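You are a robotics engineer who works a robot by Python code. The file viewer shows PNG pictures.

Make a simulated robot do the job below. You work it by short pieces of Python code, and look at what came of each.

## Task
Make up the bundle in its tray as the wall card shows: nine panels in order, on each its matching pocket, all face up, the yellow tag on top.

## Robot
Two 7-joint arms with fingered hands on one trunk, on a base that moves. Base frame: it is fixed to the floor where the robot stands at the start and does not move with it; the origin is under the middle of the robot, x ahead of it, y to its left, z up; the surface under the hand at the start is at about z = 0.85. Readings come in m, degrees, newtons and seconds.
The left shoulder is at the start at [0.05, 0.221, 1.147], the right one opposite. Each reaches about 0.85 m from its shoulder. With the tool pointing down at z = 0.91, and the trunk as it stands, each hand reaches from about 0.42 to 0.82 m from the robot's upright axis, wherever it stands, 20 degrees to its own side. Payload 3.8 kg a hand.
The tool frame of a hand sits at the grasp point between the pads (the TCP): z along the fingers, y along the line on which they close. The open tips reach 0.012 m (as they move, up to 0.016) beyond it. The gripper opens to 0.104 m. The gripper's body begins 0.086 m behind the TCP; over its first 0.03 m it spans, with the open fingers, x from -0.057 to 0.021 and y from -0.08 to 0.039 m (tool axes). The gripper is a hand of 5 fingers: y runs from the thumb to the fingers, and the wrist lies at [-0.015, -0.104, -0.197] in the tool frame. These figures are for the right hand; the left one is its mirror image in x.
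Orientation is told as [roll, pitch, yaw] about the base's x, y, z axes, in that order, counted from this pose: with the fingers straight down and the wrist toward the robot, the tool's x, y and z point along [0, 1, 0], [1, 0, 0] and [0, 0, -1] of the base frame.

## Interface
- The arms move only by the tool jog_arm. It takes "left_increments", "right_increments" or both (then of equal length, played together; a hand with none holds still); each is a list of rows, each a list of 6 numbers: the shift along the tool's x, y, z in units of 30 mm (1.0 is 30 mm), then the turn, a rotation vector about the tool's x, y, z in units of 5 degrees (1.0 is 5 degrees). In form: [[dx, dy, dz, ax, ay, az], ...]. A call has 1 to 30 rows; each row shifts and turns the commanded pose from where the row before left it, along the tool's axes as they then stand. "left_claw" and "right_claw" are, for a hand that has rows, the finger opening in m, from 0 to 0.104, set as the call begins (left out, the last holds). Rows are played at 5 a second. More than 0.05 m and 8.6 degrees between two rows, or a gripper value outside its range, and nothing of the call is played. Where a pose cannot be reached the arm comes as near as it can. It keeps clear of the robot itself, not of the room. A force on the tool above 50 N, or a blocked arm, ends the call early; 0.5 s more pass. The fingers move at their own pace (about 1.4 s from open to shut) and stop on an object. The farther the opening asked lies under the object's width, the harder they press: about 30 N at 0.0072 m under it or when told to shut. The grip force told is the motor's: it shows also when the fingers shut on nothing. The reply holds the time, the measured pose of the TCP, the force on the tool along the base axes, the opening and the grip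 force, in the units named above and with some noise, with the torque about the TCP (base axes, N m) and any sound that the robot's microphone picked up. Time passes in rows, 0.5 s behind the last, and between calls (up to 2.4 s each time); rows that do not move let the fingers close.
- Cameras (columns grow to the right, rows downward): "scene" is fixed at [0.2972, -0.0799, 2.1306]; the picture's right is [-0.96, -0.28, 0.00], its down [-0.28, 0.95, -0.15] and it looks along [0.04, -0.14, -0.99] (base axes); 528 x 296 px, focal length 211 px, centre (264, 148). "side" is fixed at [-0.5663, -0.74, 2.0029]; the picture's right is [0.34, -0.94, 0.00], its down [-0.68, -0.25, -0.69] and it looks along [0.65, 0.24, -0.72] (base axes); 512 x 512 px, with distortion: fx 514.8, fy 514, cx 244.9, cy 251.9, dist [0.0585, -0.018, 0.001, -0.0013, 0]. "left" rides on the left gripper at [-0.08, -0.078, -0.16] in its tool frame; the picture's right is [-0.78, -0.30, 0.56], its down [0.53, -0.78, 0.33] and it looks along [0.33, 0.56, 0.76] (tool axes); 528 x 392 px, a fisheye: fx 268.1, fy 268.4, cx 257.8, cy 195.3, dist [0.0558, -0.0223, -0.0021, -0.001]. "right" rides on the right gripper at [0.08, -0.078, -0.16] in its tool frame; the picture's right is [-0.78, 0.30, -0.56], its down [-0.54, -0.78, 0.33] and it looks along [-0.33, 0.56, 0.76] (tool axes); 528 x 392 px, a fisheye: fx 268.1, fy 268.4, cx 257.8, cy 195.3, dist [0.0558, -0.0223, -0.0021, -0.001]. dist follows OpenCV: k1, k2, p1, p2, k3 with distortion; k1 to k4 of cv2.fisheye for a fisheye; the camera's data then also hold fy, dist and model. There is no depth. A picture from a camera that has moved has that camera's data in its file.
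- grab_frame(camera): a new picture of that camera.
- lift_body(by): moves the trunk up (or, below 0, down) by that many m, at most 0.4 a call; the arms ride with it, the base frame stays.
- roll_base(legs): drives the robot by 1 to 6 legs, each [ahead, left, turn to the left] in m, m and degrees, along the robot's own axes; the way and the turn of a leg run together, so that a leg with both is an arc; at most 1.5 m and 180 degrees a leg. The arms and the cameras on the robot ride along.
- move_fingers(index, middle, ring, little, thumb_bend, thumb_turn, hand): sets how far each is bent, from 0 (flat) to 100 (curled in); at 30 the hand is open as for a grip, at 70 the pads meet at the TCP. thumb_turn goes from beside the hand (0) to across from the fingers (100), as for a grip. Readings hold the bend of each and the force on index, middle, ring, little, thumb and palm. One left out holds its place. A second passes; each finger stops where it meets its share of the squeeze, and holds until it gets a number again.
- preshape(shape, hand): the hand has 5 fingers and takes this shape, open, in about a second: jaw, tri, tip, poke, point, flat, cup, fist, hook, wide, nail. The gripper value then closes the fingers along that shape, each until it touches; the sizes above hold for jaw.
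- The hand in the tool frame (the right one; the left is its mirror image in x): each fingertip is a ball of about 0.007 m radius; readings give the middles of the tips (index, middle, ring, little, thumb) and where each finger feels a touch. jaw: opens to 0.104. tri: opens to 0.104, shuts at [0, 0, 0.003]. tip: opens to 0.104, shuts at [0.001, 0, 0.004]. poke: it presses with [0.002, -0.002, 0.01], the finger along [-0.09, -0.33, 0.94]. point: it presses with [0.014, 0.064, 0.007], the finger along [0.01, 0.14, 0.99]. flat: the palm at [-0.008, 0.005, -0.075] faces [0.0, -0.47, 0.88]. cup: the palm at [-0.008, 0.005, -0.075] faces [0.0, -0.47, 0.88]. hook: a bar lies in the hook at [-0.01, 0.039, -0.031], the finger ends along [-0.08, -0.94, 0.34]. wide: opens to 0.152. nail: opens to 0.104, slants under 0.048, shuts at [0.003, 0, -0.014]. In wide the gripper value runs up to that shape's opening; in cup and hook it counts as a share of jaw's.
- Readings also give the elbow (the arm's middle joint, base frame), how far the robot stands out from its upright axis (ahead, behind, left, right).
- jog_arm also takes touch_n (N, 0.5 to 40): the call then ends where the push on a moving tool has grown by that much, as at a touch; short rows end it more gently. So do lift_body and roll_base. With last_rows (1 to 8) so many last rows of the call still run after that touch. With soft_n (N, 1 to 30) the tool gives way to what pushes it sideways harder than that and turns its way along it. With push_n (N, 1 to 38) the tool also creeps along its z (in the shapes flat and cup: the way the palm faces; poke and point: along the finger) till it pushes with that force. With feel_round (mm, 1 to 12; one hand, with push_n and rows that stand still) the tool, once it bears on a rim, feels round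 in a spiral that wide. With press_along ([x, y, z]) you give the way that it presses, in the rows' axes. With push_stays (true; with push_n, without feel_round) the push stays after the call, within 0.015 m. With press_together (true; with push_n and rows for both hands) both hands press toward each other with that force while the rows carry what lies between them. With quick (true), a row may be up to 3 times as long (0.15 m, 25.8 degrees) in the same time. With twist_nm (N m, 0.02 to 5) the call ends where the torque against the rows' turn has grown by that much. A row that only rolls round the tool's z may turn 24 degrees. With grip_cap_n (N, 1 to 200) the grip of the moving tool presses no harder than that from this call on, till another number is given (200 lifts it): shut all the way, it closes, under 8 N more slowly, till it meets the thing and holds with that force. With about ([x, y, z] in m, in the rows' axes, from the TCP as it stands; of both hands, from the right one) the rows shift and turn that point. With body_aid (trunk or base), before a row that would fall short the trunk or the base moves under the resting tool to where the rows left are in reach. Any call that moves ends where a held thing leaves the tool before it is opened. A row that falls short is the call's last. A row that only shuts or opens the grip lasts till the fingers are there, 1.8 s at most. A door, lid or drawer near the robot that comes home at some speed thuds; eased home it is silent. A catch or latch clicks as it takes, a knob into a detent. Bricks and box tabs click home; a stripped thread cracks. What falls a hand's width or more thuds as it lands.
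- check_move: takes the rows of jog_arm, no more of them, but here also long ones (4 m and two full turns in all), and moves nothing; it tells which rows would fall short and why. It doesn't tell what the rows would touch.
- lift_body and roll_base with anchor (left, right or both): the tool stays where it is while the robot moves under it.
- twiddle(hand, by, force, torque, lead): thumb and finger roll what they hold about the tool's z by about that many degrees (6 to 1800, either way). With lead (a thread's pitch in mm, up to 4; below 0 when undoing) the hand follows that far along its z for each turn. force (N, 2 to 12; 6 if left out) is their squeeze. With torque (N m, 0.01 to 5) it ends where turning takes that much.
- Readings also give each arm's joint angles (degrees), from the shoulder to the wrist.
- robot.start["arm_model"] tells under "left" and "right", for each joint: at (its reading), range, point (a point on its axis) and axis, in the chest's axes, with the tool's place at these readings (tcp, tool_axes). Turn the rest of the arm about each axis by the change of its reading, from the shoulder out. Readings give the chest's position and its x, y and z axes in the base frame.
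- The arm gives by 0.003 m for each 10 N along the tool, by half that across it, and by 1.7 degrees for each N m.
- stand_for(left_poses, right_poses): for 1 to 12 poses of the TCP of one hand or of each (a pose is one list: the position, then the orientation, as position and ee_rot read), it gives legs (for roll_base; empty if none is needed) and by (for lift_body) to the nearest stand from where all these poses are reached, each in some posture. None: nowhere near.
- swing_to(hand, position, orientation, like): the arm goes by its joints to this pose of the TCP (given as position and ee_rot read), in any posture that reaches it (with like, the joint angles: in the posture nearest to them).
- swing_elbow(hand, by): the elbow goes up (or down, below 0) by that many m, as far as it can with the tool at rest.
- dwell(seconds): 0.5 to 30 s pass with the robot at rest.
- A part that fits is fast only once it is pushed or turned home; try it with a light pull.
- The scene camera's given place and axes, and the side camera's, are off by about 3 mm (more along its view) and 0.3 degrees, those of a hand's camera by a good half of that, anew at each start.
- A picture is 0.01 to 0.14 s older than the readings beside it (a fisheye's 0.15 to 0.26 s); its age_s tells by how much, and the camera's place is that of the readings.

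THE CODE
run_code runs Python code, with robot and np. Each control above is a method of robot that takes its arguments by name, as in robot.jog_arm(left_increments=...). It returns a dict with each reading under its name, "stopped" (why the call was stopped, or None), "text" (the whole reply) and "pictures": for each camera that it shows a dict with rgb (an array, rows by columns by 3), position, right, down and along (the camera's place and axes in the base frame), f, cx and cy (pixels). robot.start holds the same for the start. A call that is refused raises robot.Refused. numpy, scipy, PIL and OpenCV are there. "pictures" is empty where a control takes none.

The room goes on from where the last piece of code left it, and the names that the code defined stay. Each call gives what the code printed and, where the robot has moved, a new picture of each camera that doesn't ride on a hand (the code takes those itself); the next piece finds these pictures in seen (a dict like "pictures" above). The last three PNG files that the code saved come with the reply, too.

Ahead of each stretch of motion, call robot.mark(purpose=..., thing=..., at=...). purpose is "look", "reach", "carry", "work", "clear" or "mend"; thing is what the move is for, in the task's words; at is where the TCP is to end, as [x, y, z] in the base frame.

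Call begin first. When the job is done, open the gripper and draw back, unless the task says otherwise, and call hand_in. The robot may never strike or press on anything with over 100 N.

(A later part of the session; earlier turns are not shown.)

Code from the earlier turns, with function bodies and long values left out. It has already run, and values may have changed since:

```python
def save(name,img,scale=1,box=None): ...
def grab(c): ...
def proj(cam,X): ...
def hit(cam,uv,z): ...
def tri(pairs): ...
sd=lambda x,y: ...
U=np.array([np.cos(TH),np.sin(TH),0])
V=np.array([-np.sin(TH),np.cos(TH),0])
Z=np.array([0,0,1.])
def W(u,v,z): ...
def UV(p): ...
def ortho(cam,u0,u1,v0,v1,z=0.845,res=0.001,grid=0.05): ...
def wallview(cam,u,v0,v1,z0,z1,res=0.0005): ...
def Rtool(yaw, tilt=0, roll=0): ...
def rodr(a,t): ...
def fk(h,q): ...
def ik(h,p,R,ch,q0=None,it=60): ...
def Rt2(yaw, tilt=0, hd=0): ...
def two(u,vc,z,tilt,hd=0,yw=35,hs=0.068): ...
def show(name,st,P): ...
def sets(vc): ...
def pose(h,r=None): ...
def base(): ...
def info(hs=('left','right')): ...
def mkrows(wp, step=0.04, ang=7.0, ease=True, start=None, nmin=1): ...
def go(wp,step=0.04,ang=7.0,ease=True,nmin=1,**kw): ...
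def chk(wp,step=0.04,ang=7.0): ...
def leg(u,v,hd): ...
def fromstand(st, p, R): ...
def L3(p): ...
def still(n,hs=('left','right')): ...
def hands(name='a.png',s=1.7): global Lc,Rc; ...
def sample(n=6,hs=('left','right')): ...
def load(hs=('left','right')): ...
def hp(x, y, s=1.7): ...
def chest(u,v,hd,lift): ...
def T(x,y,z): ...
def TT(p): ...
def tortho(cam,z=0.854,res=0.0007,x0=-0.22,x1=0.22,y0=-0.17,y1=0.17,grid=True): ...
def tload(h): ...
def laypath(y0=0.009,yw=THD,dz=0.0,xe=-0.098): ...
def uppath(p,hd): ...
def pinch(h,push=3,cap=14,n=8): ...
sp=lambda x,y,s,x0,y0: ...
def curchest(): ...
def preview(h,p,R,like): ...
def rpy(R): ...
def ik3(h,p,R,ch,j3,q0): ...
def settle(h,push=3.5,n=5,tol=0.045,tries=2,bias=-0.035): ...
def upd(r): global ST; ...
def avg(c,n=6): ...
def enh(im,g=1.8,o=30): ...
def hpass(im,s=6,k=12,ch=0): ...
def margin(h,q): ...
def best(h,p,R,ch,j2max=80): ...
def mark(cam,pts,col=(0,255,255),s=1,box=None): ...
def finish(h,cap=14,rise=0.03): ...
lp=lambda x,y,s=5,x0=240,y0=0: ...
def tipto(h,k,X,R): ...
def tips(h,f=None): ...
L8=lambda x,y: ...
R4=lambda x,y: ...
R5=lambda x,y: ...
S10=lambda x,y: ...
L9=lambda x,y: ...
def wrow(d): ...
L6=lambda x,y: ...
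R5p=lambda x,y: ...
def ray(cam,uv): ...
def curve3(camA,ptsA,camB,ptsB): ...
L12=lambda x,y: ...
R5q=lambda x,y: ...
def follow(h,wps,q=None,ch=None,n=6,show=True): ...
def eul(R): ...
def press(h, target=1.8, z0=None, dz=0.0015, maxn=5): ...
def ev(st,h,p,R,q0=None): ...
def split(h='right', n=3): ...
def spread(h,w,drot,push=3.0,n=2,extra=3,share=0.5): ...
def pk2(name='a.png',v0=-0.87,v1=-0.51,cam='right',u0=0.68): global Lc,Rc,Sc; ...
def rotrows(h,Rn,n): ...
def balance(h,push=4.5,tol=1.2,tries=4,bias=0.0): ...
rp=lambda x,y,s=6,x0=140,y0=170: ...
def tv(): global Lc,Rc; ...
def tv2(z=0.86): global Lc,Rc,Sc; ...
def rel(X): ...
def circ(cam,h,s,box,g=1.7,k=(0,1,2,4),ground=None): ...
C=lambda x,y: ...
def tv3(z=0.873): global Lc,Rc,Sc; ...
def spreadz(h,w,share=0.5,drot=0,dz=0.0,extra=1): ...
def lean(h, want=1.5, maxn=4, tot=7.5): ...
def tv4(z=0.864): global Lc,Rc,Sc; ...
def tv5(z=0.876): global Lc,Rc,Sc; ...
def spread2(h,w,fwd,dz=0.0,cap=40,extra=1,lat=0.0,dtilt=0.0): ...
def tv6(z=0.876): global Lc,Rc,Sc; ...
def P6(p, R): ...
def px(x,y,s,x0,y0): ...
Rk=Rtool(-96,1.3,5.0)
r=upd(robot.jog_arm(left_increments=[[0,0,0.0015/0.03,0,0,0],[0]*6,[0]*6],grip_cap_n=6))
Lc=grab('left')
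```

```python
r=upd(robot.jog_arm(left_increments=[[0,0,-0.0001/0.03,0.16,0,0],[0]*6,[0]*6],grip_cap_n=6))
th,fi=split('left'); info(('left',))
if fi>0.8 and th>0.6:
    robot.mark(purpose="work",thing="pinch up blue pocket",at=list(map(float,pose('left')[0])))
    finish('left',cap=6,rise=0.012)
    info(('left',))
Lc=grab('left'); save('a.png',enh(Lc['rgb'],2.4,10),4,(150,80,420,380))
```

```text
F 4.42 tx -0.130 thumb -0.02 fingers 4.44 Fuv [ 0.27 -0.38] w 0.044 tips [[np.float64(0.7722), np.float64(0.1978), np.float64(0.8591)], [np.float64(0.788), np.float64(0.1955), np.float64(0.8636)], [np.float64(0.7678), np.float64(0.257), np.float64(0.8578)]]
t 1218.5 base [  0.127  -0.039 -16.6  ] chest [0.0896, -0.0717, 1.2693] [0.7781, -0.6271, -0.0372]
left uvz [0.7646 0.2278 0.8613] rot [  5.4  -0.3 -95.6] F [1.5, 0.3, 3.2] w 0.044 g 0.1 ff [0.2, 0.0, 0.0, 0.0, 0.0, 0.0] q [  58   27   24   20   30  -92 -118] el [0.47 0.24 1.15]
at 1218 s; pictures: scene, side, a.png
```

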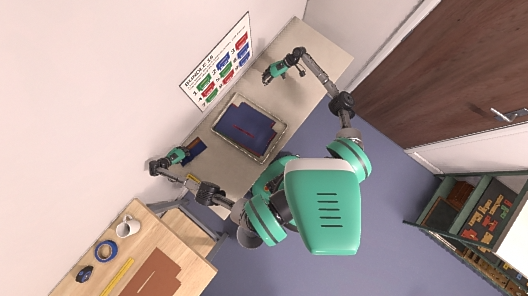

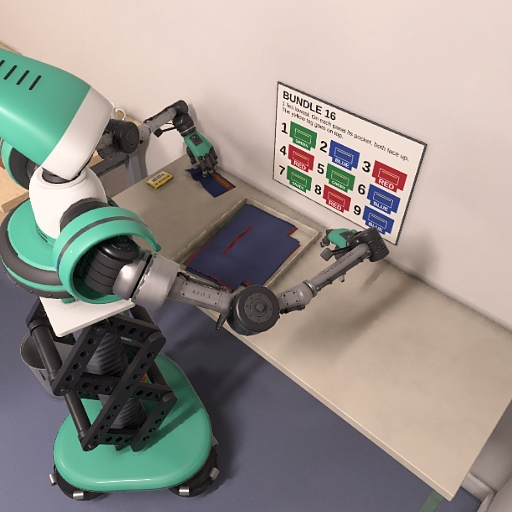

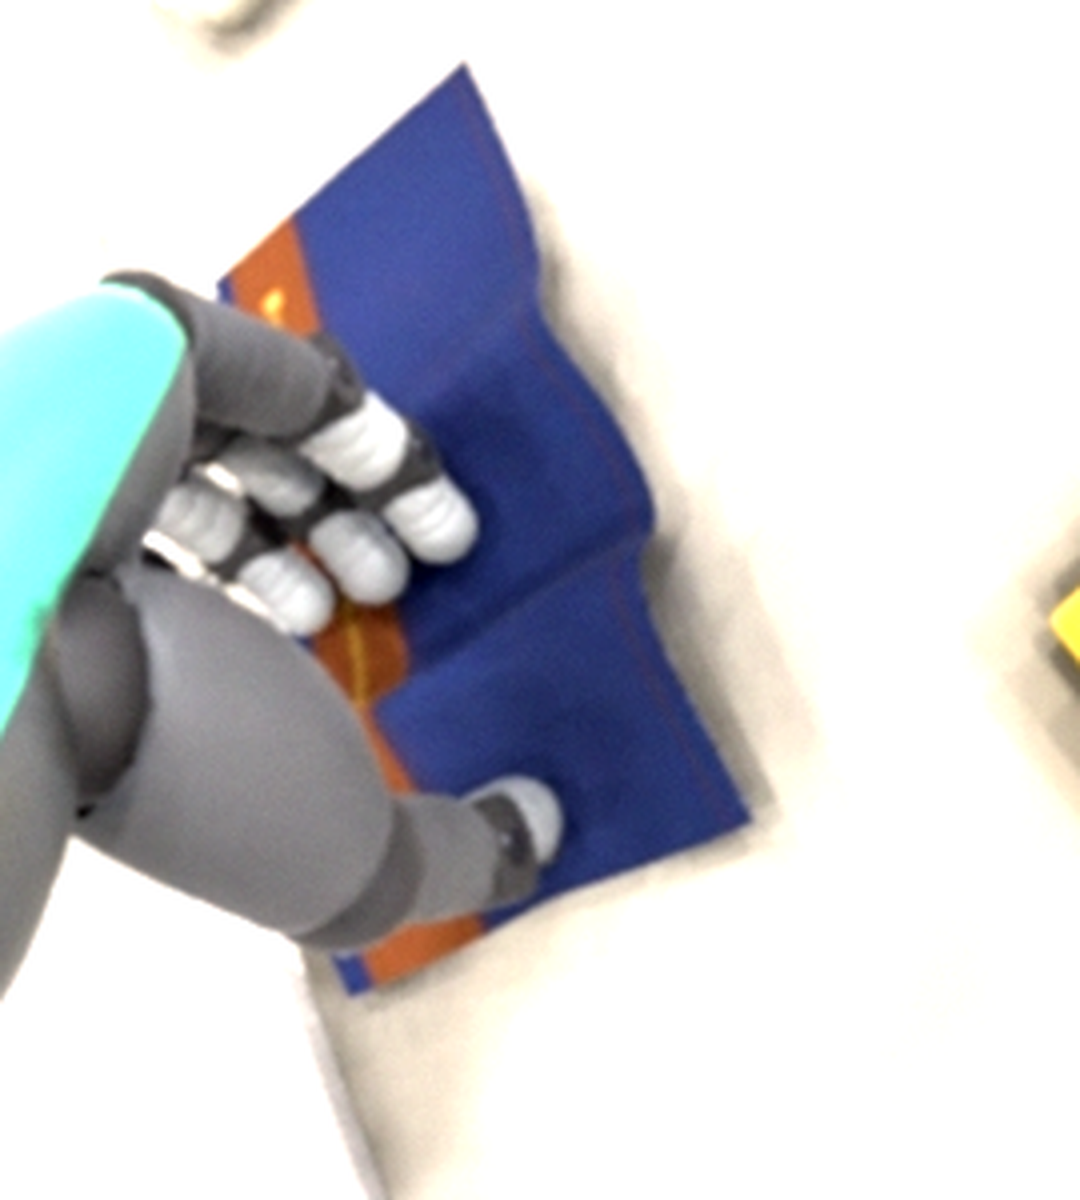

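```python
robot.mark(purpose="work",thing="pinch up blue pocket",at=list(map(float,pose('left')[0])))
r=upd(robot.jog_arm(left_increments=[[0,0,0,-0.06,0,0]]+[[0]*6]*3+[[0,0,-0.0003/0.03,0,0,0]]*3,left_claw=0.0,grip_cap_n=6))
print(r['stopped']); split('left'); info(('left',))
Lc=grab('left'); save('a.png',enh(Lc['rgb'],2.4,10),4,(150,80,420,380))
```

```text
None
  F 3.80 tx -0.004 thumb 0.49 fingers 3.31 Fuv [ 0.28 -0.43] w 0.0047 tips [[np.float64(0.7761), np.float64(0.2235), np.float64(0.8597)], [np.float64(0.7912), np.float64(0.2201), np.float64(0.864)], [np.float64(0.7673), np.float64(0.2412), np.float64(0.8595)]]
t 1220.3 base [  0.127  -0.039 -16.6  ] chest [0.0887, -0.071, 1.2691] [0.7781, -0.627, -0.0368]
left uvz [0.7655 0.2277 0.8627] rot [  5.5  -0.7 -95.7] F [0.1, -0.5, 3.8] w 0.0047 g 0.0 ff [0.0, 0.0, 0.1, 0.0, 0.8, 0.0] q [  60   29   18   16   35  -90 -118] el [0.47 0.24 1.16]
at 1220 s; pictures: scene, side, a.png
```

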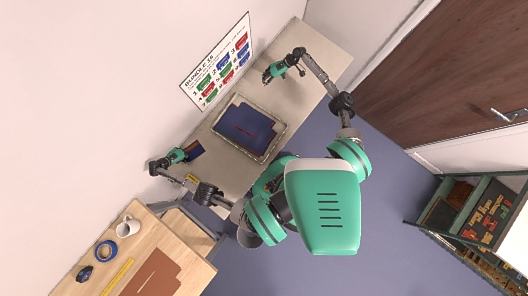

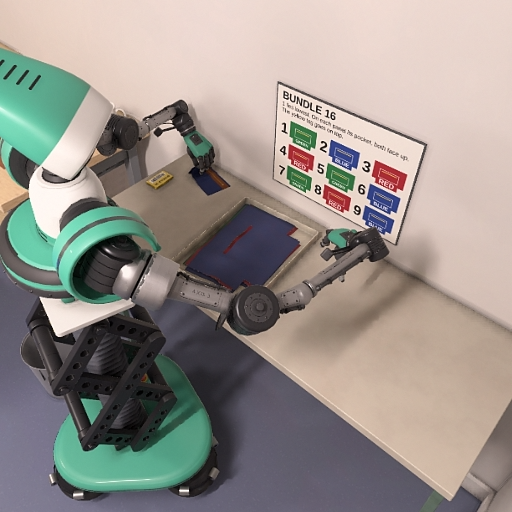

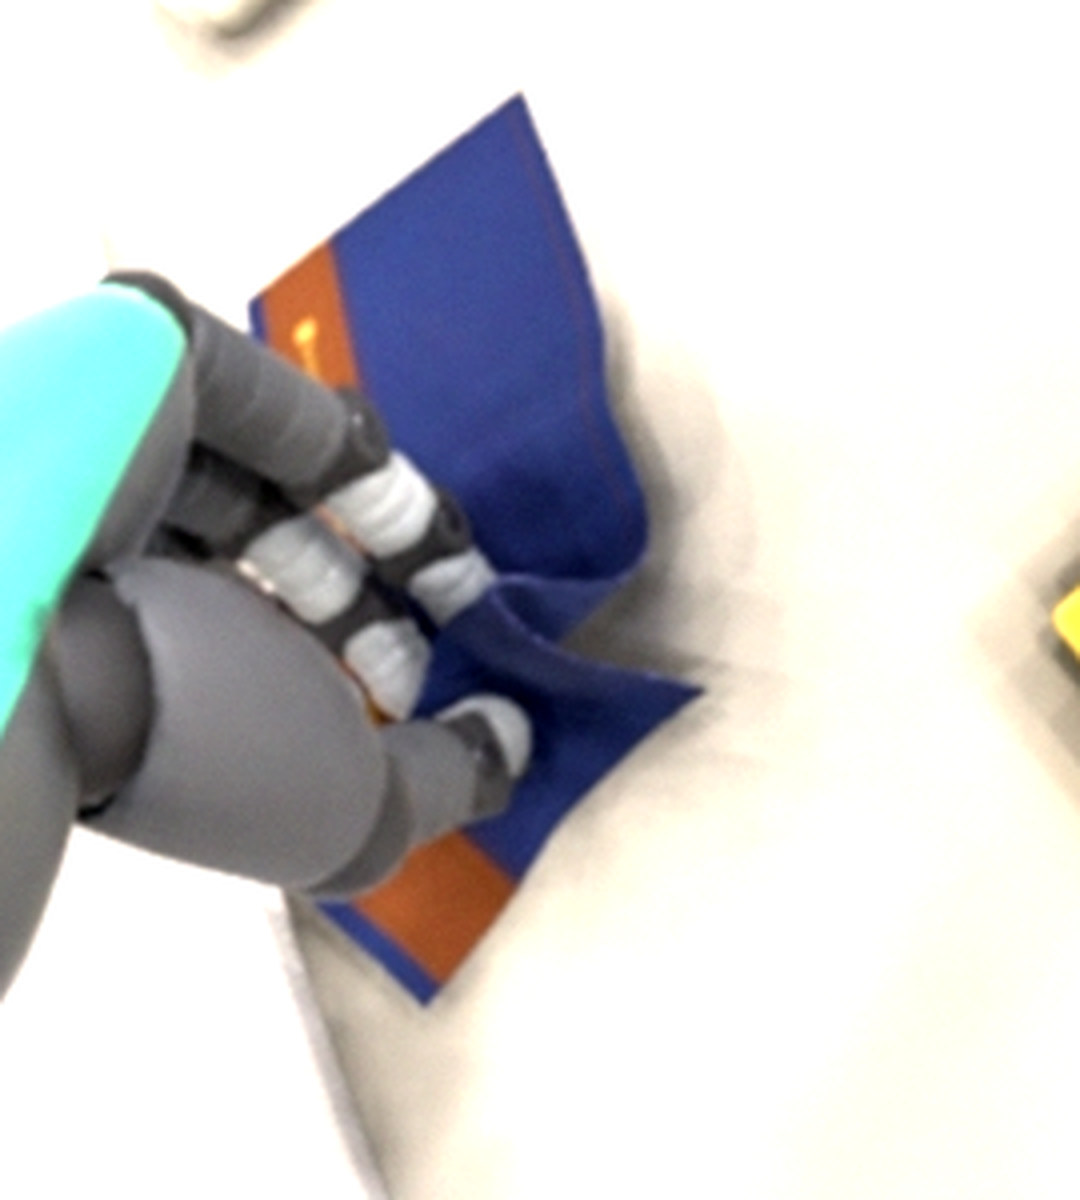

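```python
p,R=pose('left'); d=R.T@Z/0.03
robot.mark(purpose="carry",thing="blue pocket onto panel 9",at=list(map(float,T(0.04,0.01,1.02))))
r=upd(robot.jog_arm(left_increments=[[0]*6]*2+[[*map(float,d*0.001),0,0,0]]*3+[[*map(float,d*0.002),0,0,0]]*2+[[*map(float,R.T@(0.006*Z-0.003*U-0.002*V)/0.03),0,0,0]]*5,grip_cap_n=6))
print(r['stopped']); info(('left',))
Lc=grab('left'); save('a.png',enh(Lc['rgb'],2.4,10),4,(150,80,420,380))
Sc=avg('side',3); save('b.png',enh(Sc['rgb'],2.0,10),12,(165,130,245,205))
```

```text
None
t 1223.5 base [  0.127  -0.039 -16.6  ] chest [0.0891, -0.071, 1.2691] [0.7781, -0.6271, -0.0371]
left uvz [0.7503 0.2178 0.8977] rot [  5.5  -0.7 -95.7] F [-0.4, 0.6, -0.4] w 0.0 g 6.0 ff [0.1, 0.1, 0.1, 0.0, 0.0, 0.0] q [  46   24   22   47   38 -103 -107] el [0.44 0.23 1.1 ]
at 1224 s; pictures: scene, side, a.png, b.png
```

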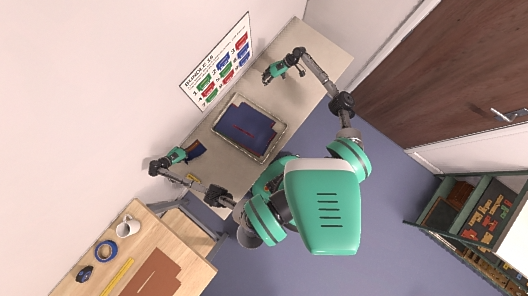

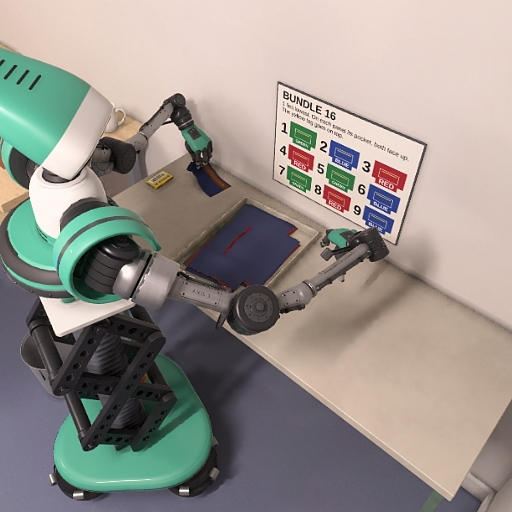

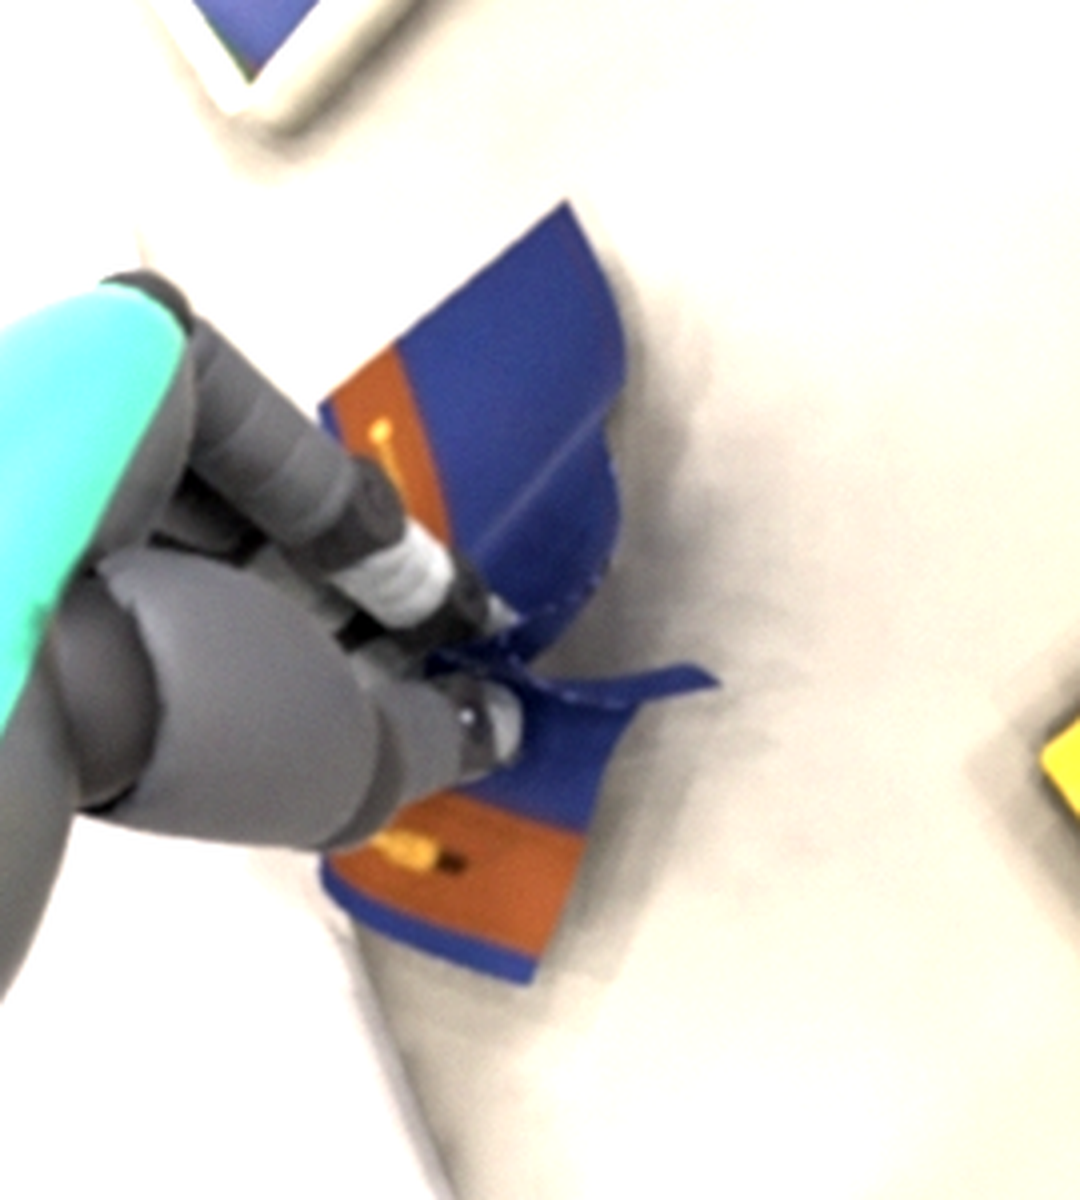

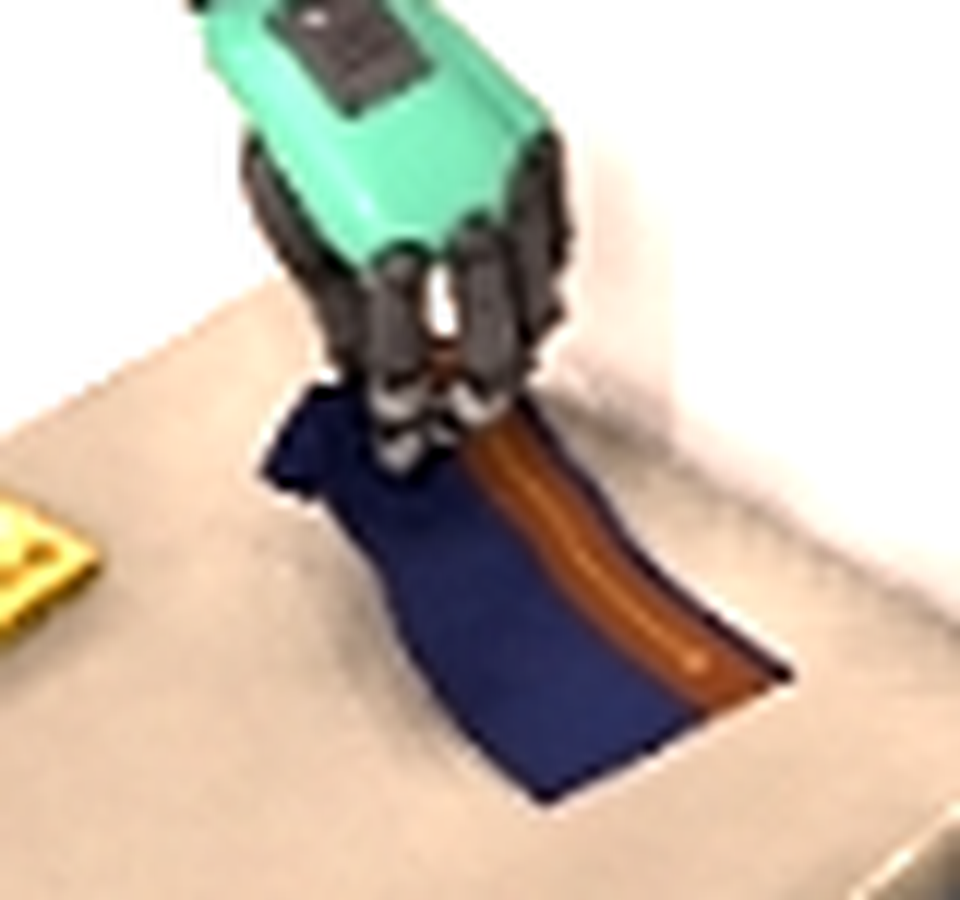

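```python
pH=T(0.05,0.01,1.035); RH=Rtool(8,10,5)
wp=[(W(0.725,0.185,0.97),Rtool(-86,3,5)),(W(0.685,0.08,1.03),Rtool(-55,7,5)),(W(0.65,-0.05,1.04),Rtool(-20,9,5)),(pH,RH)]
c=chk({'left':wp},step=0.025,ang=5)
lay=[(T(0.05,0.008,1.0),Rtool(8,11,5)),(T(0.015,0.008,0.97),Rtool(8,5,5)),(T(-0.03,0.006,0.94),Rtool(8,-4,5)),(T(-0.066,0.004,0.915),Rtool(8,-10,5)),(T(-0.066,0.004,0.885),Rtool(8,1,5))]
c2=chk({'left':wp+lay},step=0.04,ang=8)
```

```text
every row is in reach
left fingertips at the last pose, as now bent (base frame): [[0.53, -0.378, 1.032], [0.534, -0.359, 1.033], [0.535, -0.344, 1.038], [0.538, -0.33, 1.052], [0.52, -0.367, 1.031]]
every row is in reach
left fingertips at the last pose, as now bent (base frame): [[0.418, -0.347, 0.882], [0.421, -0.328, 0.882], [0.423, -0.313, 0.888], [0.428, -0.3, 0.902], [0.407, -0.336, 0.882]]
at 1224 s; pictures: scene, side
```

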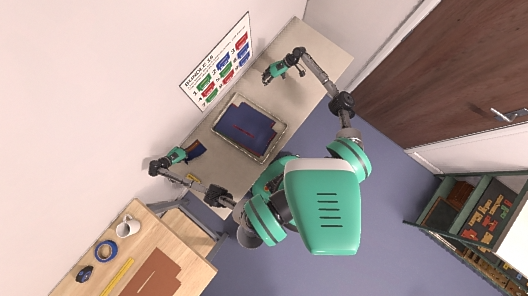

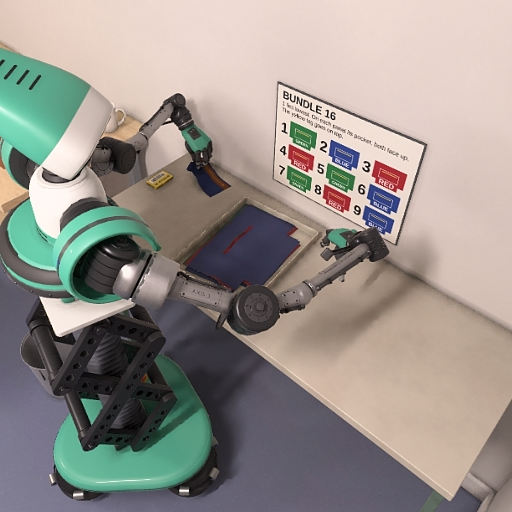

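```python
r=go({'left':wp},step=0.025,ang=5,grip_cap_n=6)
print(r['stopped']); info(('left',)); print(TT(pose('left')[0]))
Lc=avg('left',2);Rc=avg('right',2);Sc=avg('side',3)
save('a.png',enh(Lc['rgb'],2.2,10),4,(150,80,420,380))
save('b.png',enh(Sc['rgb'],1.8,10),8,(195,160,315,280))
save('c.png',enh(Rc['rgb'],2,10),6,(100,0,290,140))
```

```text
None
t 1228.7 base [  0.127  -0.039 -16.6  ] chest [0.0891, -0.0712, 1.2689] [0.7781, -0.627, -0.0374]
left uvz [ 0.629  -0.1418  1.0355] rot [ 5.1 -9.7  8. ] F [0.1, 0.3, 0.1] w 0.0 g 6.2 ff [0.1, 0.1, 0.0, 0.0, 0.1, 0.1] q [  39    1  -43  101  -20 -110   54] el [0.39 0.1  1.05]
[0.04997106 0.01161997 1.0355    ]
at 1229 s; pictures: scene, side, a.png, b.png, c.png
```

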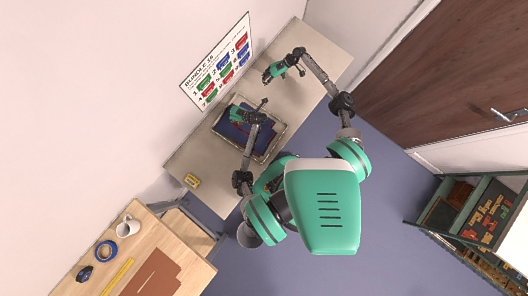

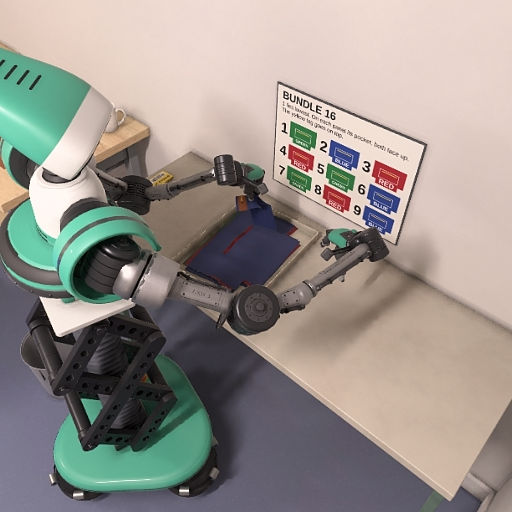

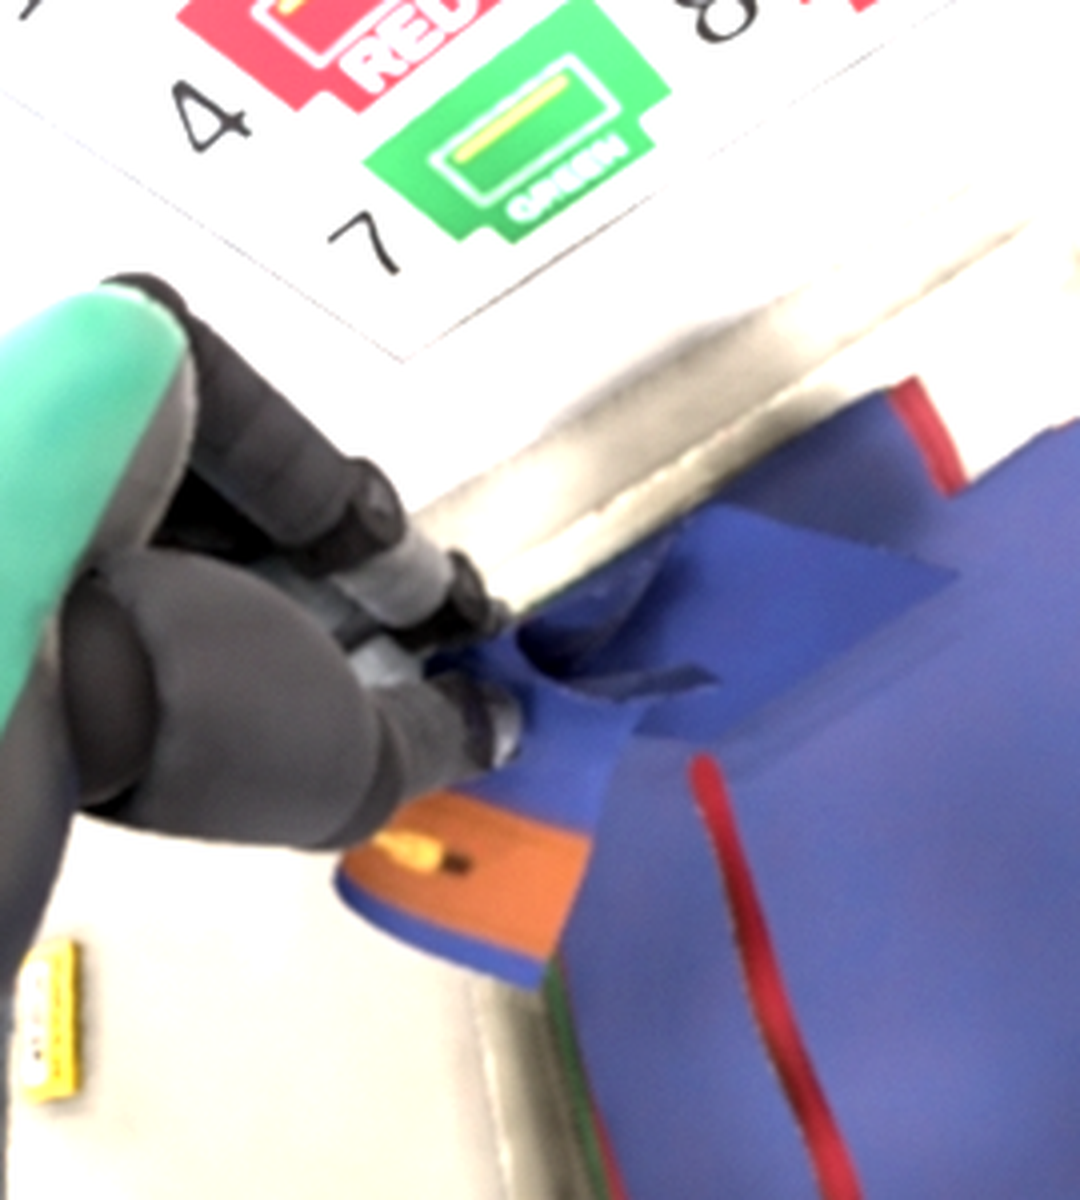

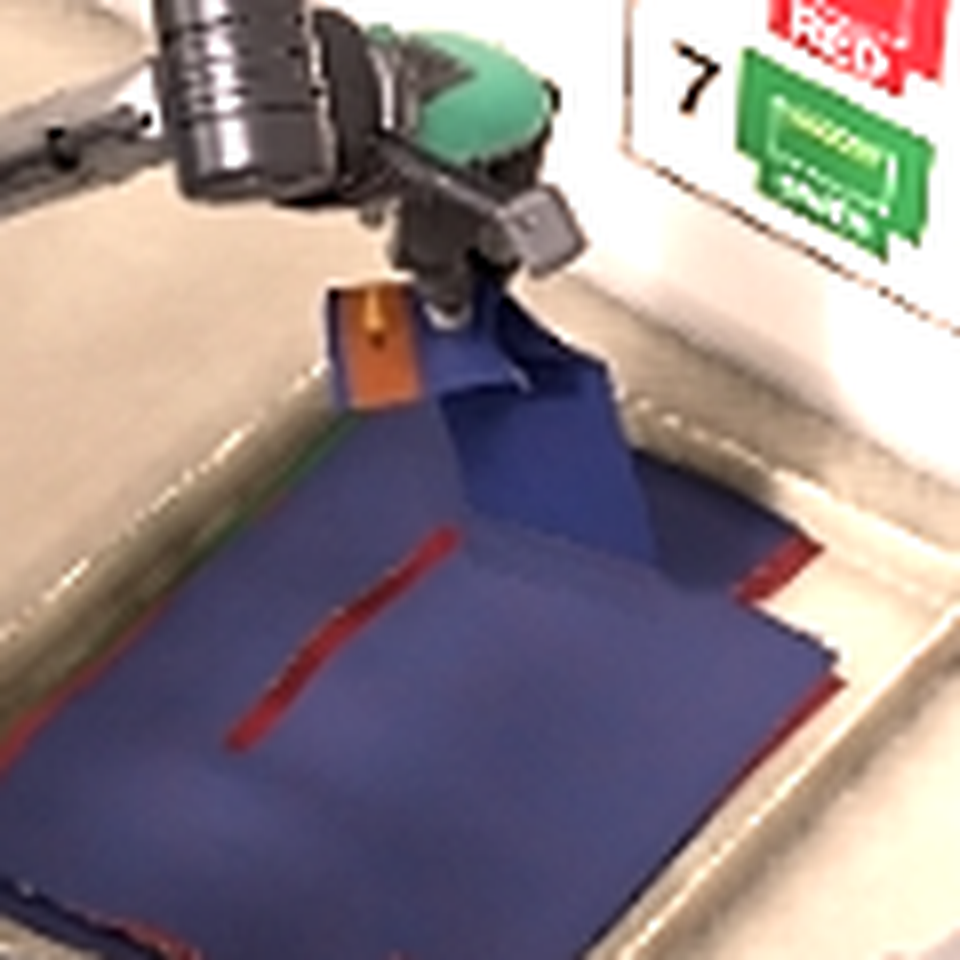

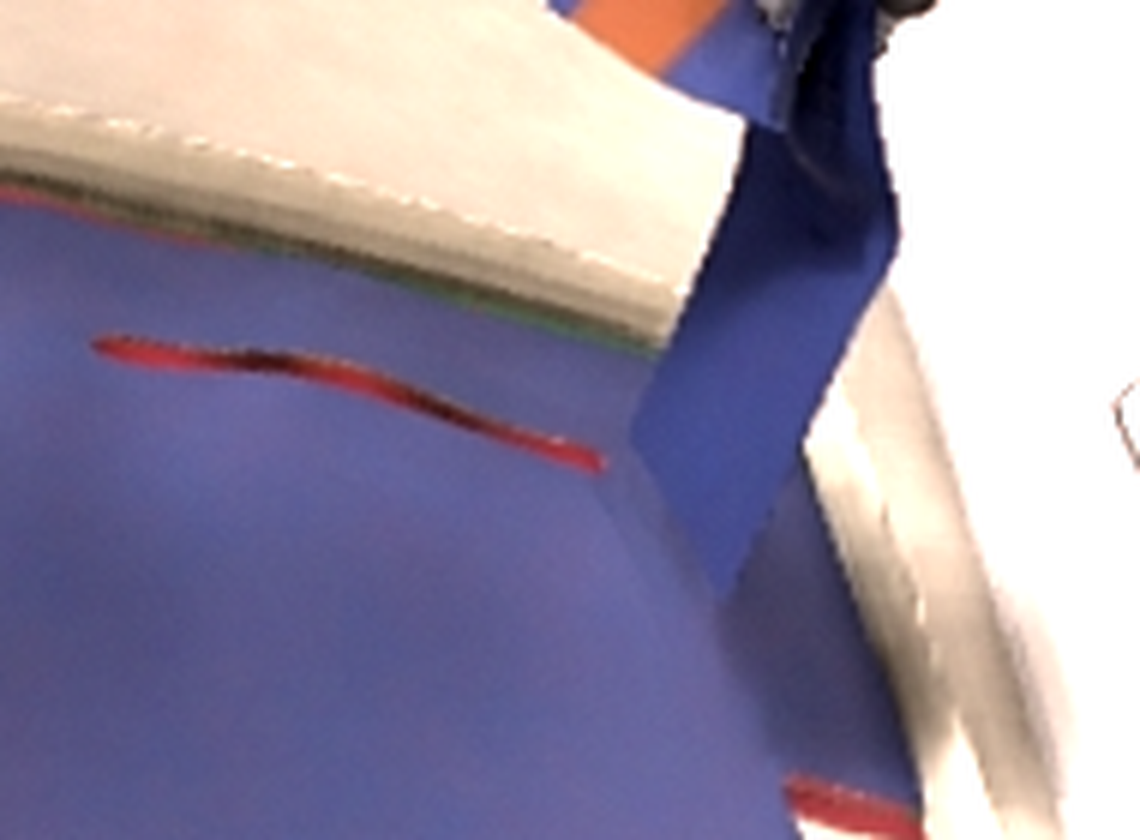

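```python
A=tri([(Rc,px(632,438,6,100,0)),(Sc,px(468,510,8,195,160)),(Lc,px(725,742,4,150,80))]); print(TT(A[0]),A[1])
B=tri([(Rc,px(722,600,6,100,0)),(Sc,px(660,565,8,195,160)),(Lc,px(962,572,4,150,80))]); print(TT(B[0]),B[1],np.linalg.norm(A[0]-B[0]))
d=TT(B[0])-TT(A[0]); print('heading',np.degrees(np.arctan2(d[0],-d[1])),'roll',np.degrees(np.arctan2(d[2],-d[1])))
N1=tri([(Sc,px(337,410,8,195,160)),(Lc,px(535,988,4,150,80))]); N2=tri([(Sc,px(528,390,8,195,160)),(Lc,px(718,685,4,150,80))]); print('near',TT(N1[0]),TT(N2[0]))
K=tri([(Rc,px(900,235,6,100,0)),(Sc,px(603,365,8,195,160)),(Lc,px(715,503,4,150,80))]); print('kink',TT(K[0]),K[1])
print(TT(pose('left')[0]))
```

```text
[0.07675902 0.02603522 0.89564849] [array([-1.6, -1. ]), array([1.5, 0.8]), array([-3.4, -0.2])]
[ 0.07422255 -0.06318079  0.92192414] [array([-0.1, -0.8]), array([0.5, 0.4]), array([-1. ,  0.3])] 0.09303945720877906
heading -1.6285230129387613 roll 16.410606285089653
near [-0.00175869  0.03251229  1.00161569] [ 0.02573273 -0.03299836  1.02892715]
kink [ 0.07013909 -0.03605903  1.01061505] [array([-0.5, -0.5]), array([0.6, 0.4]), array([-2. ,  0.4])]
[0.04997106 0.01161997 1.0355    ]
at 1229 s; pictures: none, as the robot has not moved
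```

```python
for rl in (20,16,12):
    lay=[(T(0.078,0.014,1.022),Rtool(9,12,rl-2)),(T(0.079,0.014,0.998),Rtool(9,12,rl)),(T(0.046,0.013,0.972),Rtool(11,7,rl-4)),(T(0.006,0.011,0.944),Rtool(14,-2,(rl+5)/2-3))]
    fin=[(T(-0.028,0.009,0.918),Rtool(17,-8,6)),(T(-0.03,0.009,0.886),Rtool(17,1,5))]
    print(rl); c2=chk({'left':lay+fin},step=0.02,ang=5)
```

```text
20
every row is in reach
left fingertips at the last pose, as now bent (base frame): [[0.455, -0.355, 0.882], [0.455, -0.336, 0.883], [0.454, -0.321, 0.888], [0.458, -0.307, 0.902], [0.442, -0.346, 0.882]]
16
every row is in reach
left fingertips at the last pose, as now bent (base frame): [[0.454, -0.355, 0.882], [0.455, -0.336, 0.883], [0.454, -0.322, 0.888], [0.457, -0.307, 0.902], [0.442, -0.346, 0.882]]
12
every row is in reach
left fingertips at the last pose, as now bent (base frame): [[0.454, -0.355, 0.882], [0.455, -0.336, 0.883], [0.454, -0.321, 0.888], [0.457, -0.307, 0.902], [0.442, -0.346, 0.882]]
at 1229 s; pictures: scene, side
```

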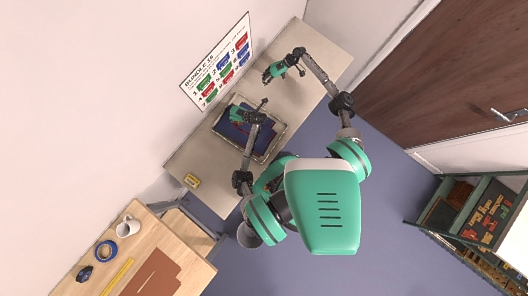

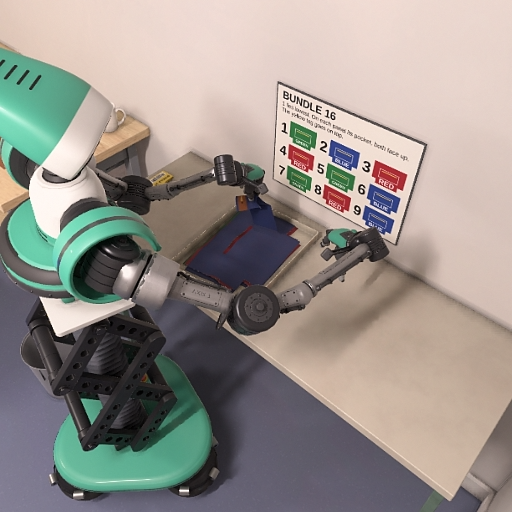

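```python
robot.mark(purpose="carry",thing="blue pocket onto panel 9",at=list(map(float,T(-0.03,0.009,0.886))))
r=go({'left':[(T(0.074,0.014,1.02),Rtool(10,15,20))]},step=0.012,ang=3,grip_cap_n=6)
print(r['stopped']); info(('left',)); print(TT(pose('left')[0]))
Lc=avg('left',2);Rc=avg('right',2);Sc=avg('side',3)
save('a.png',enh(Lc['rgb'],2.2,10),4,(150,80,420,380))
save('b.png',enh(Sc['rgb'],1.8,10),8,(195,160,315,280))
save('c.png',enh(Rc['rgb'],2,10),6,(100,0,290,140))
```

```text
None
t 1230.7 base [  0.127  -0.039 -16.6  ] chest [0.0895, -0.0716, 1.2696] [0.7781, -0.6271, -0.0367]
left uvz [ 0.6541 -0.1404  1.0202] rot [ 20.2 -15.2   9.8] F [0.5, 0.1, 0.1] w 0.0 g 5.8 ff [0.1, 0.1, 0.1, 0.0, 0.0, 0.1] q [  46   -1  -51   84  -25 -113   54] el [0.41 0.08 1.07]
[0.07514014 0.01117591 1.0202    ]
at 1231 s; pictures: scene, side, a.png, b.png, c.png
```

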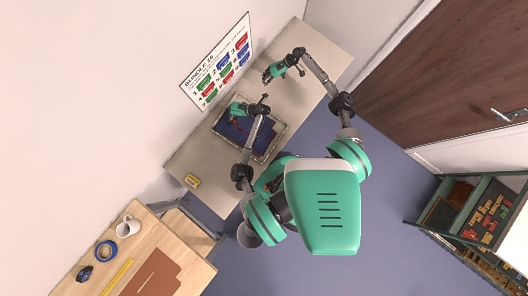

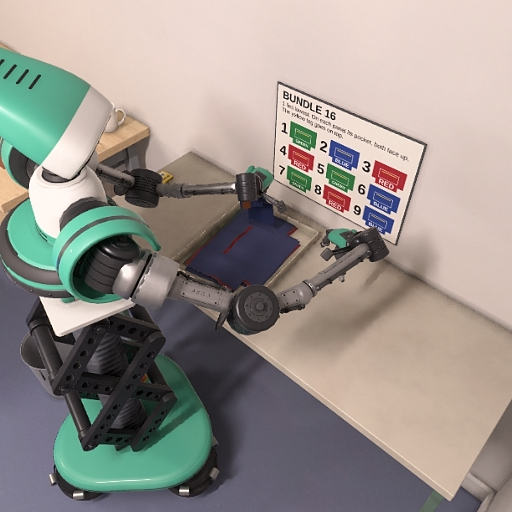

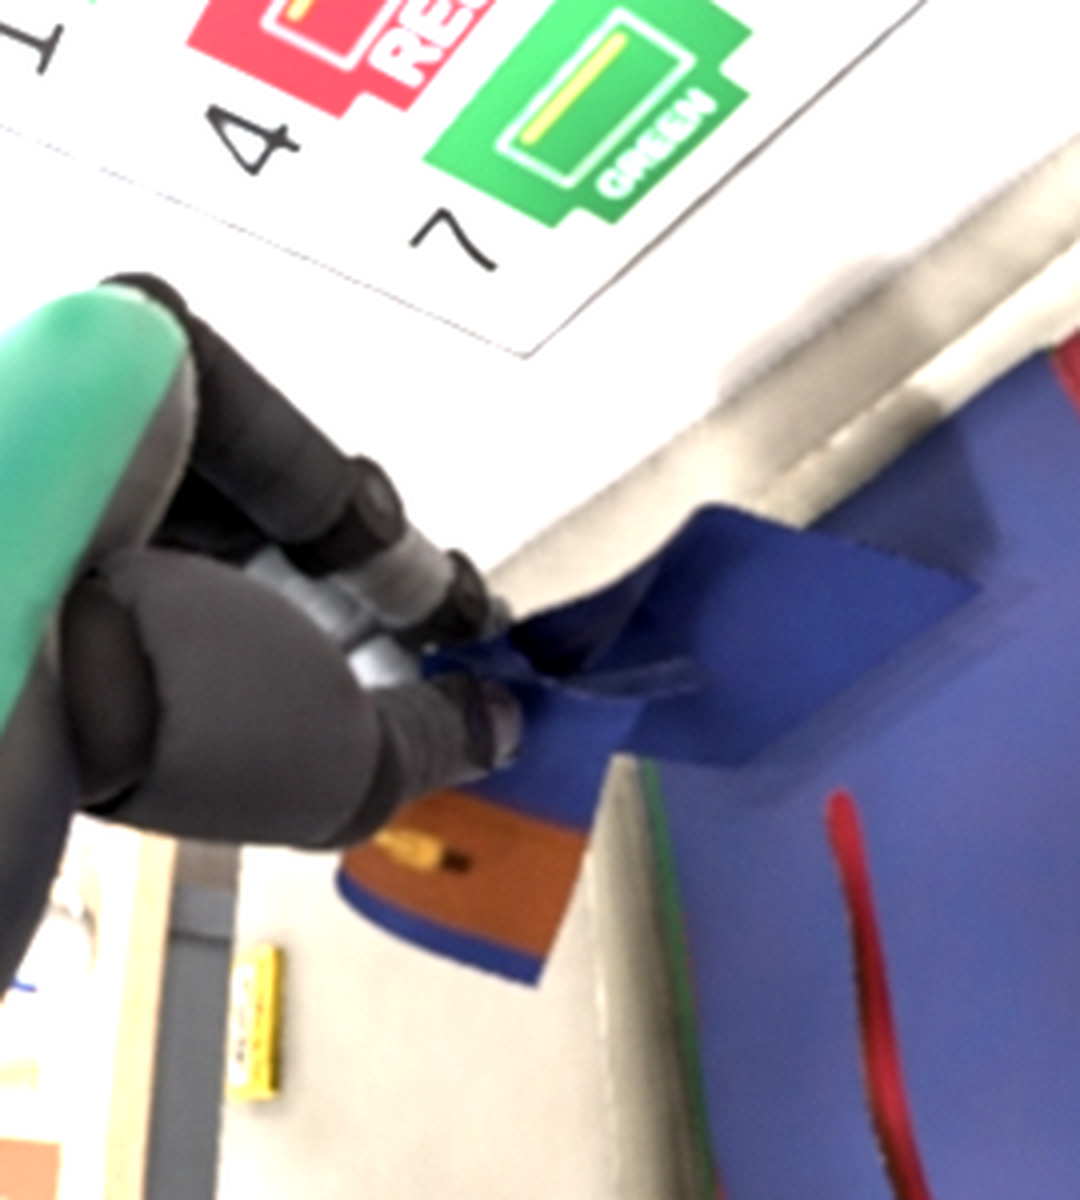

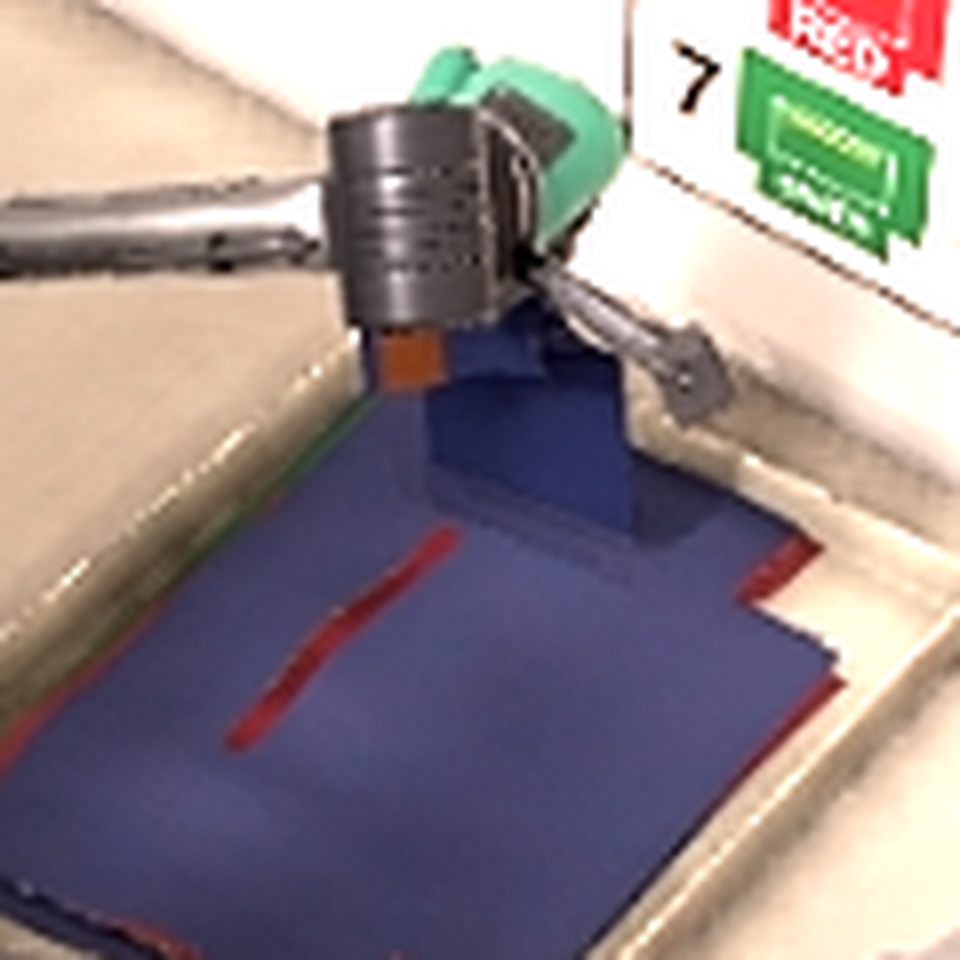

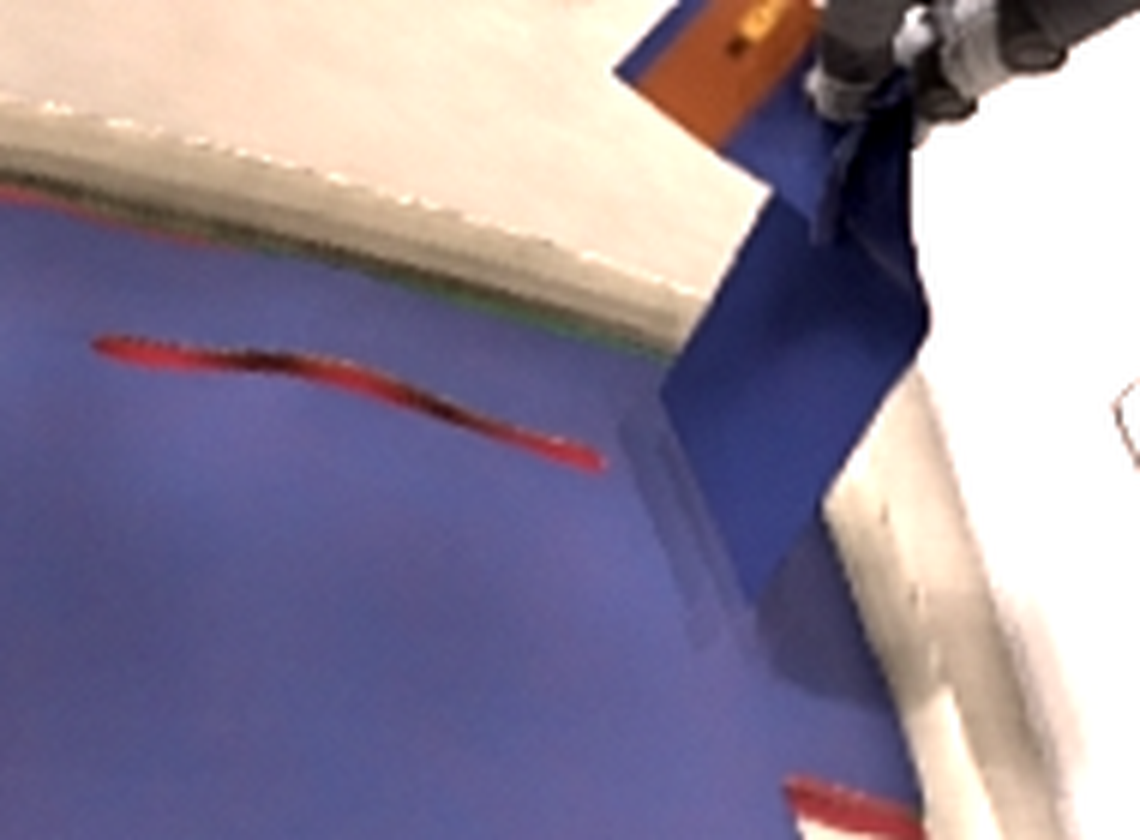

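```python
A=tri([(Rc,px(660,395,6,100,0)),(Sc,px(430,460,8,195,160)),(Lc,px(738,766,4,150,80))]); print(TT(A[0]),A[1])
B=tri([(Rc,px(752,605,6,100,0)),(Sc,px(632,532,8,195,160)),(Lc,px(980,588,4,150,80))]); print(TT(B[0]),B[1],np.linalg.norm(A[0]-B[0]))
d=TT(B[0])-TT(A[0]); print('heading',np.degrees(np.arctan2(d[0],-d[1])),'roll',np.degrees(np.arctan2(d[2],-d[1])))
K=tri([(Rc,px(930,318,6,100,0)),(Lc,px(715,503,4,150,80))]); print('kink',TT(K[0]),K[1])
```

```text
[0.10346335 0.06994991 0.88161358] [array([-0.4,  0.3]), array([0.3, 0.1]), array([-1.3,  0.2])]
[ 0.10913638 -0.02647249  0.89162766] [array([-0.2, -0.4]), array([0.5, 0.5]), array([-1.6,  0.1])] 0.09710687289245137
heading 3.3671239484233517 roll 5.9292765909826874
kink [ 0.09622613 -0.0284337   0.99086738] [array([0., 0.]), array([0. , 0.1])]
at 1231 s; pictures: none, as the robot has not moved
```

```python
wp=[(T(0.074,0.009,1.003),Rtool(10,15,21)),(T(0.061,0.009,0.987),Rtool(10.5,13,19)),(T(0.036,0.009,0.966),Rtool(12,8,15)),(T(0.004,0.008,0.943),Rtool(14,0,10))]
r=go({'left':wp},step=0.01,ang=3,grip_cap_n=6)
print(r['stopped']); info(('left',)); print(TT(pose('left')[0])); tv6(0.878)
```

```text
None
t 1233.7 base [  0.127  -0.039 -16.6  ] chest [0.0893, -0.0709, 1.2689] [0.7781, -0.6271, -0.0372]
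left uvz [ 0.5821 -0.1492  0.9436] rot [ 9.9  0.1 14. ] F [-0.1, -0.2, -0.6] w 0.0 g 6.2 ff [0.0, 0.0, 0.0, 0.1, 0.0, 0.0] q [  33   -1  -46   93  -18 -112   62] el [0.36 0.09 1.03]
[0.00269486 0.00761479 0.9436    ]
at 1234 s; pictures: scene, side, a.png, b.png
```

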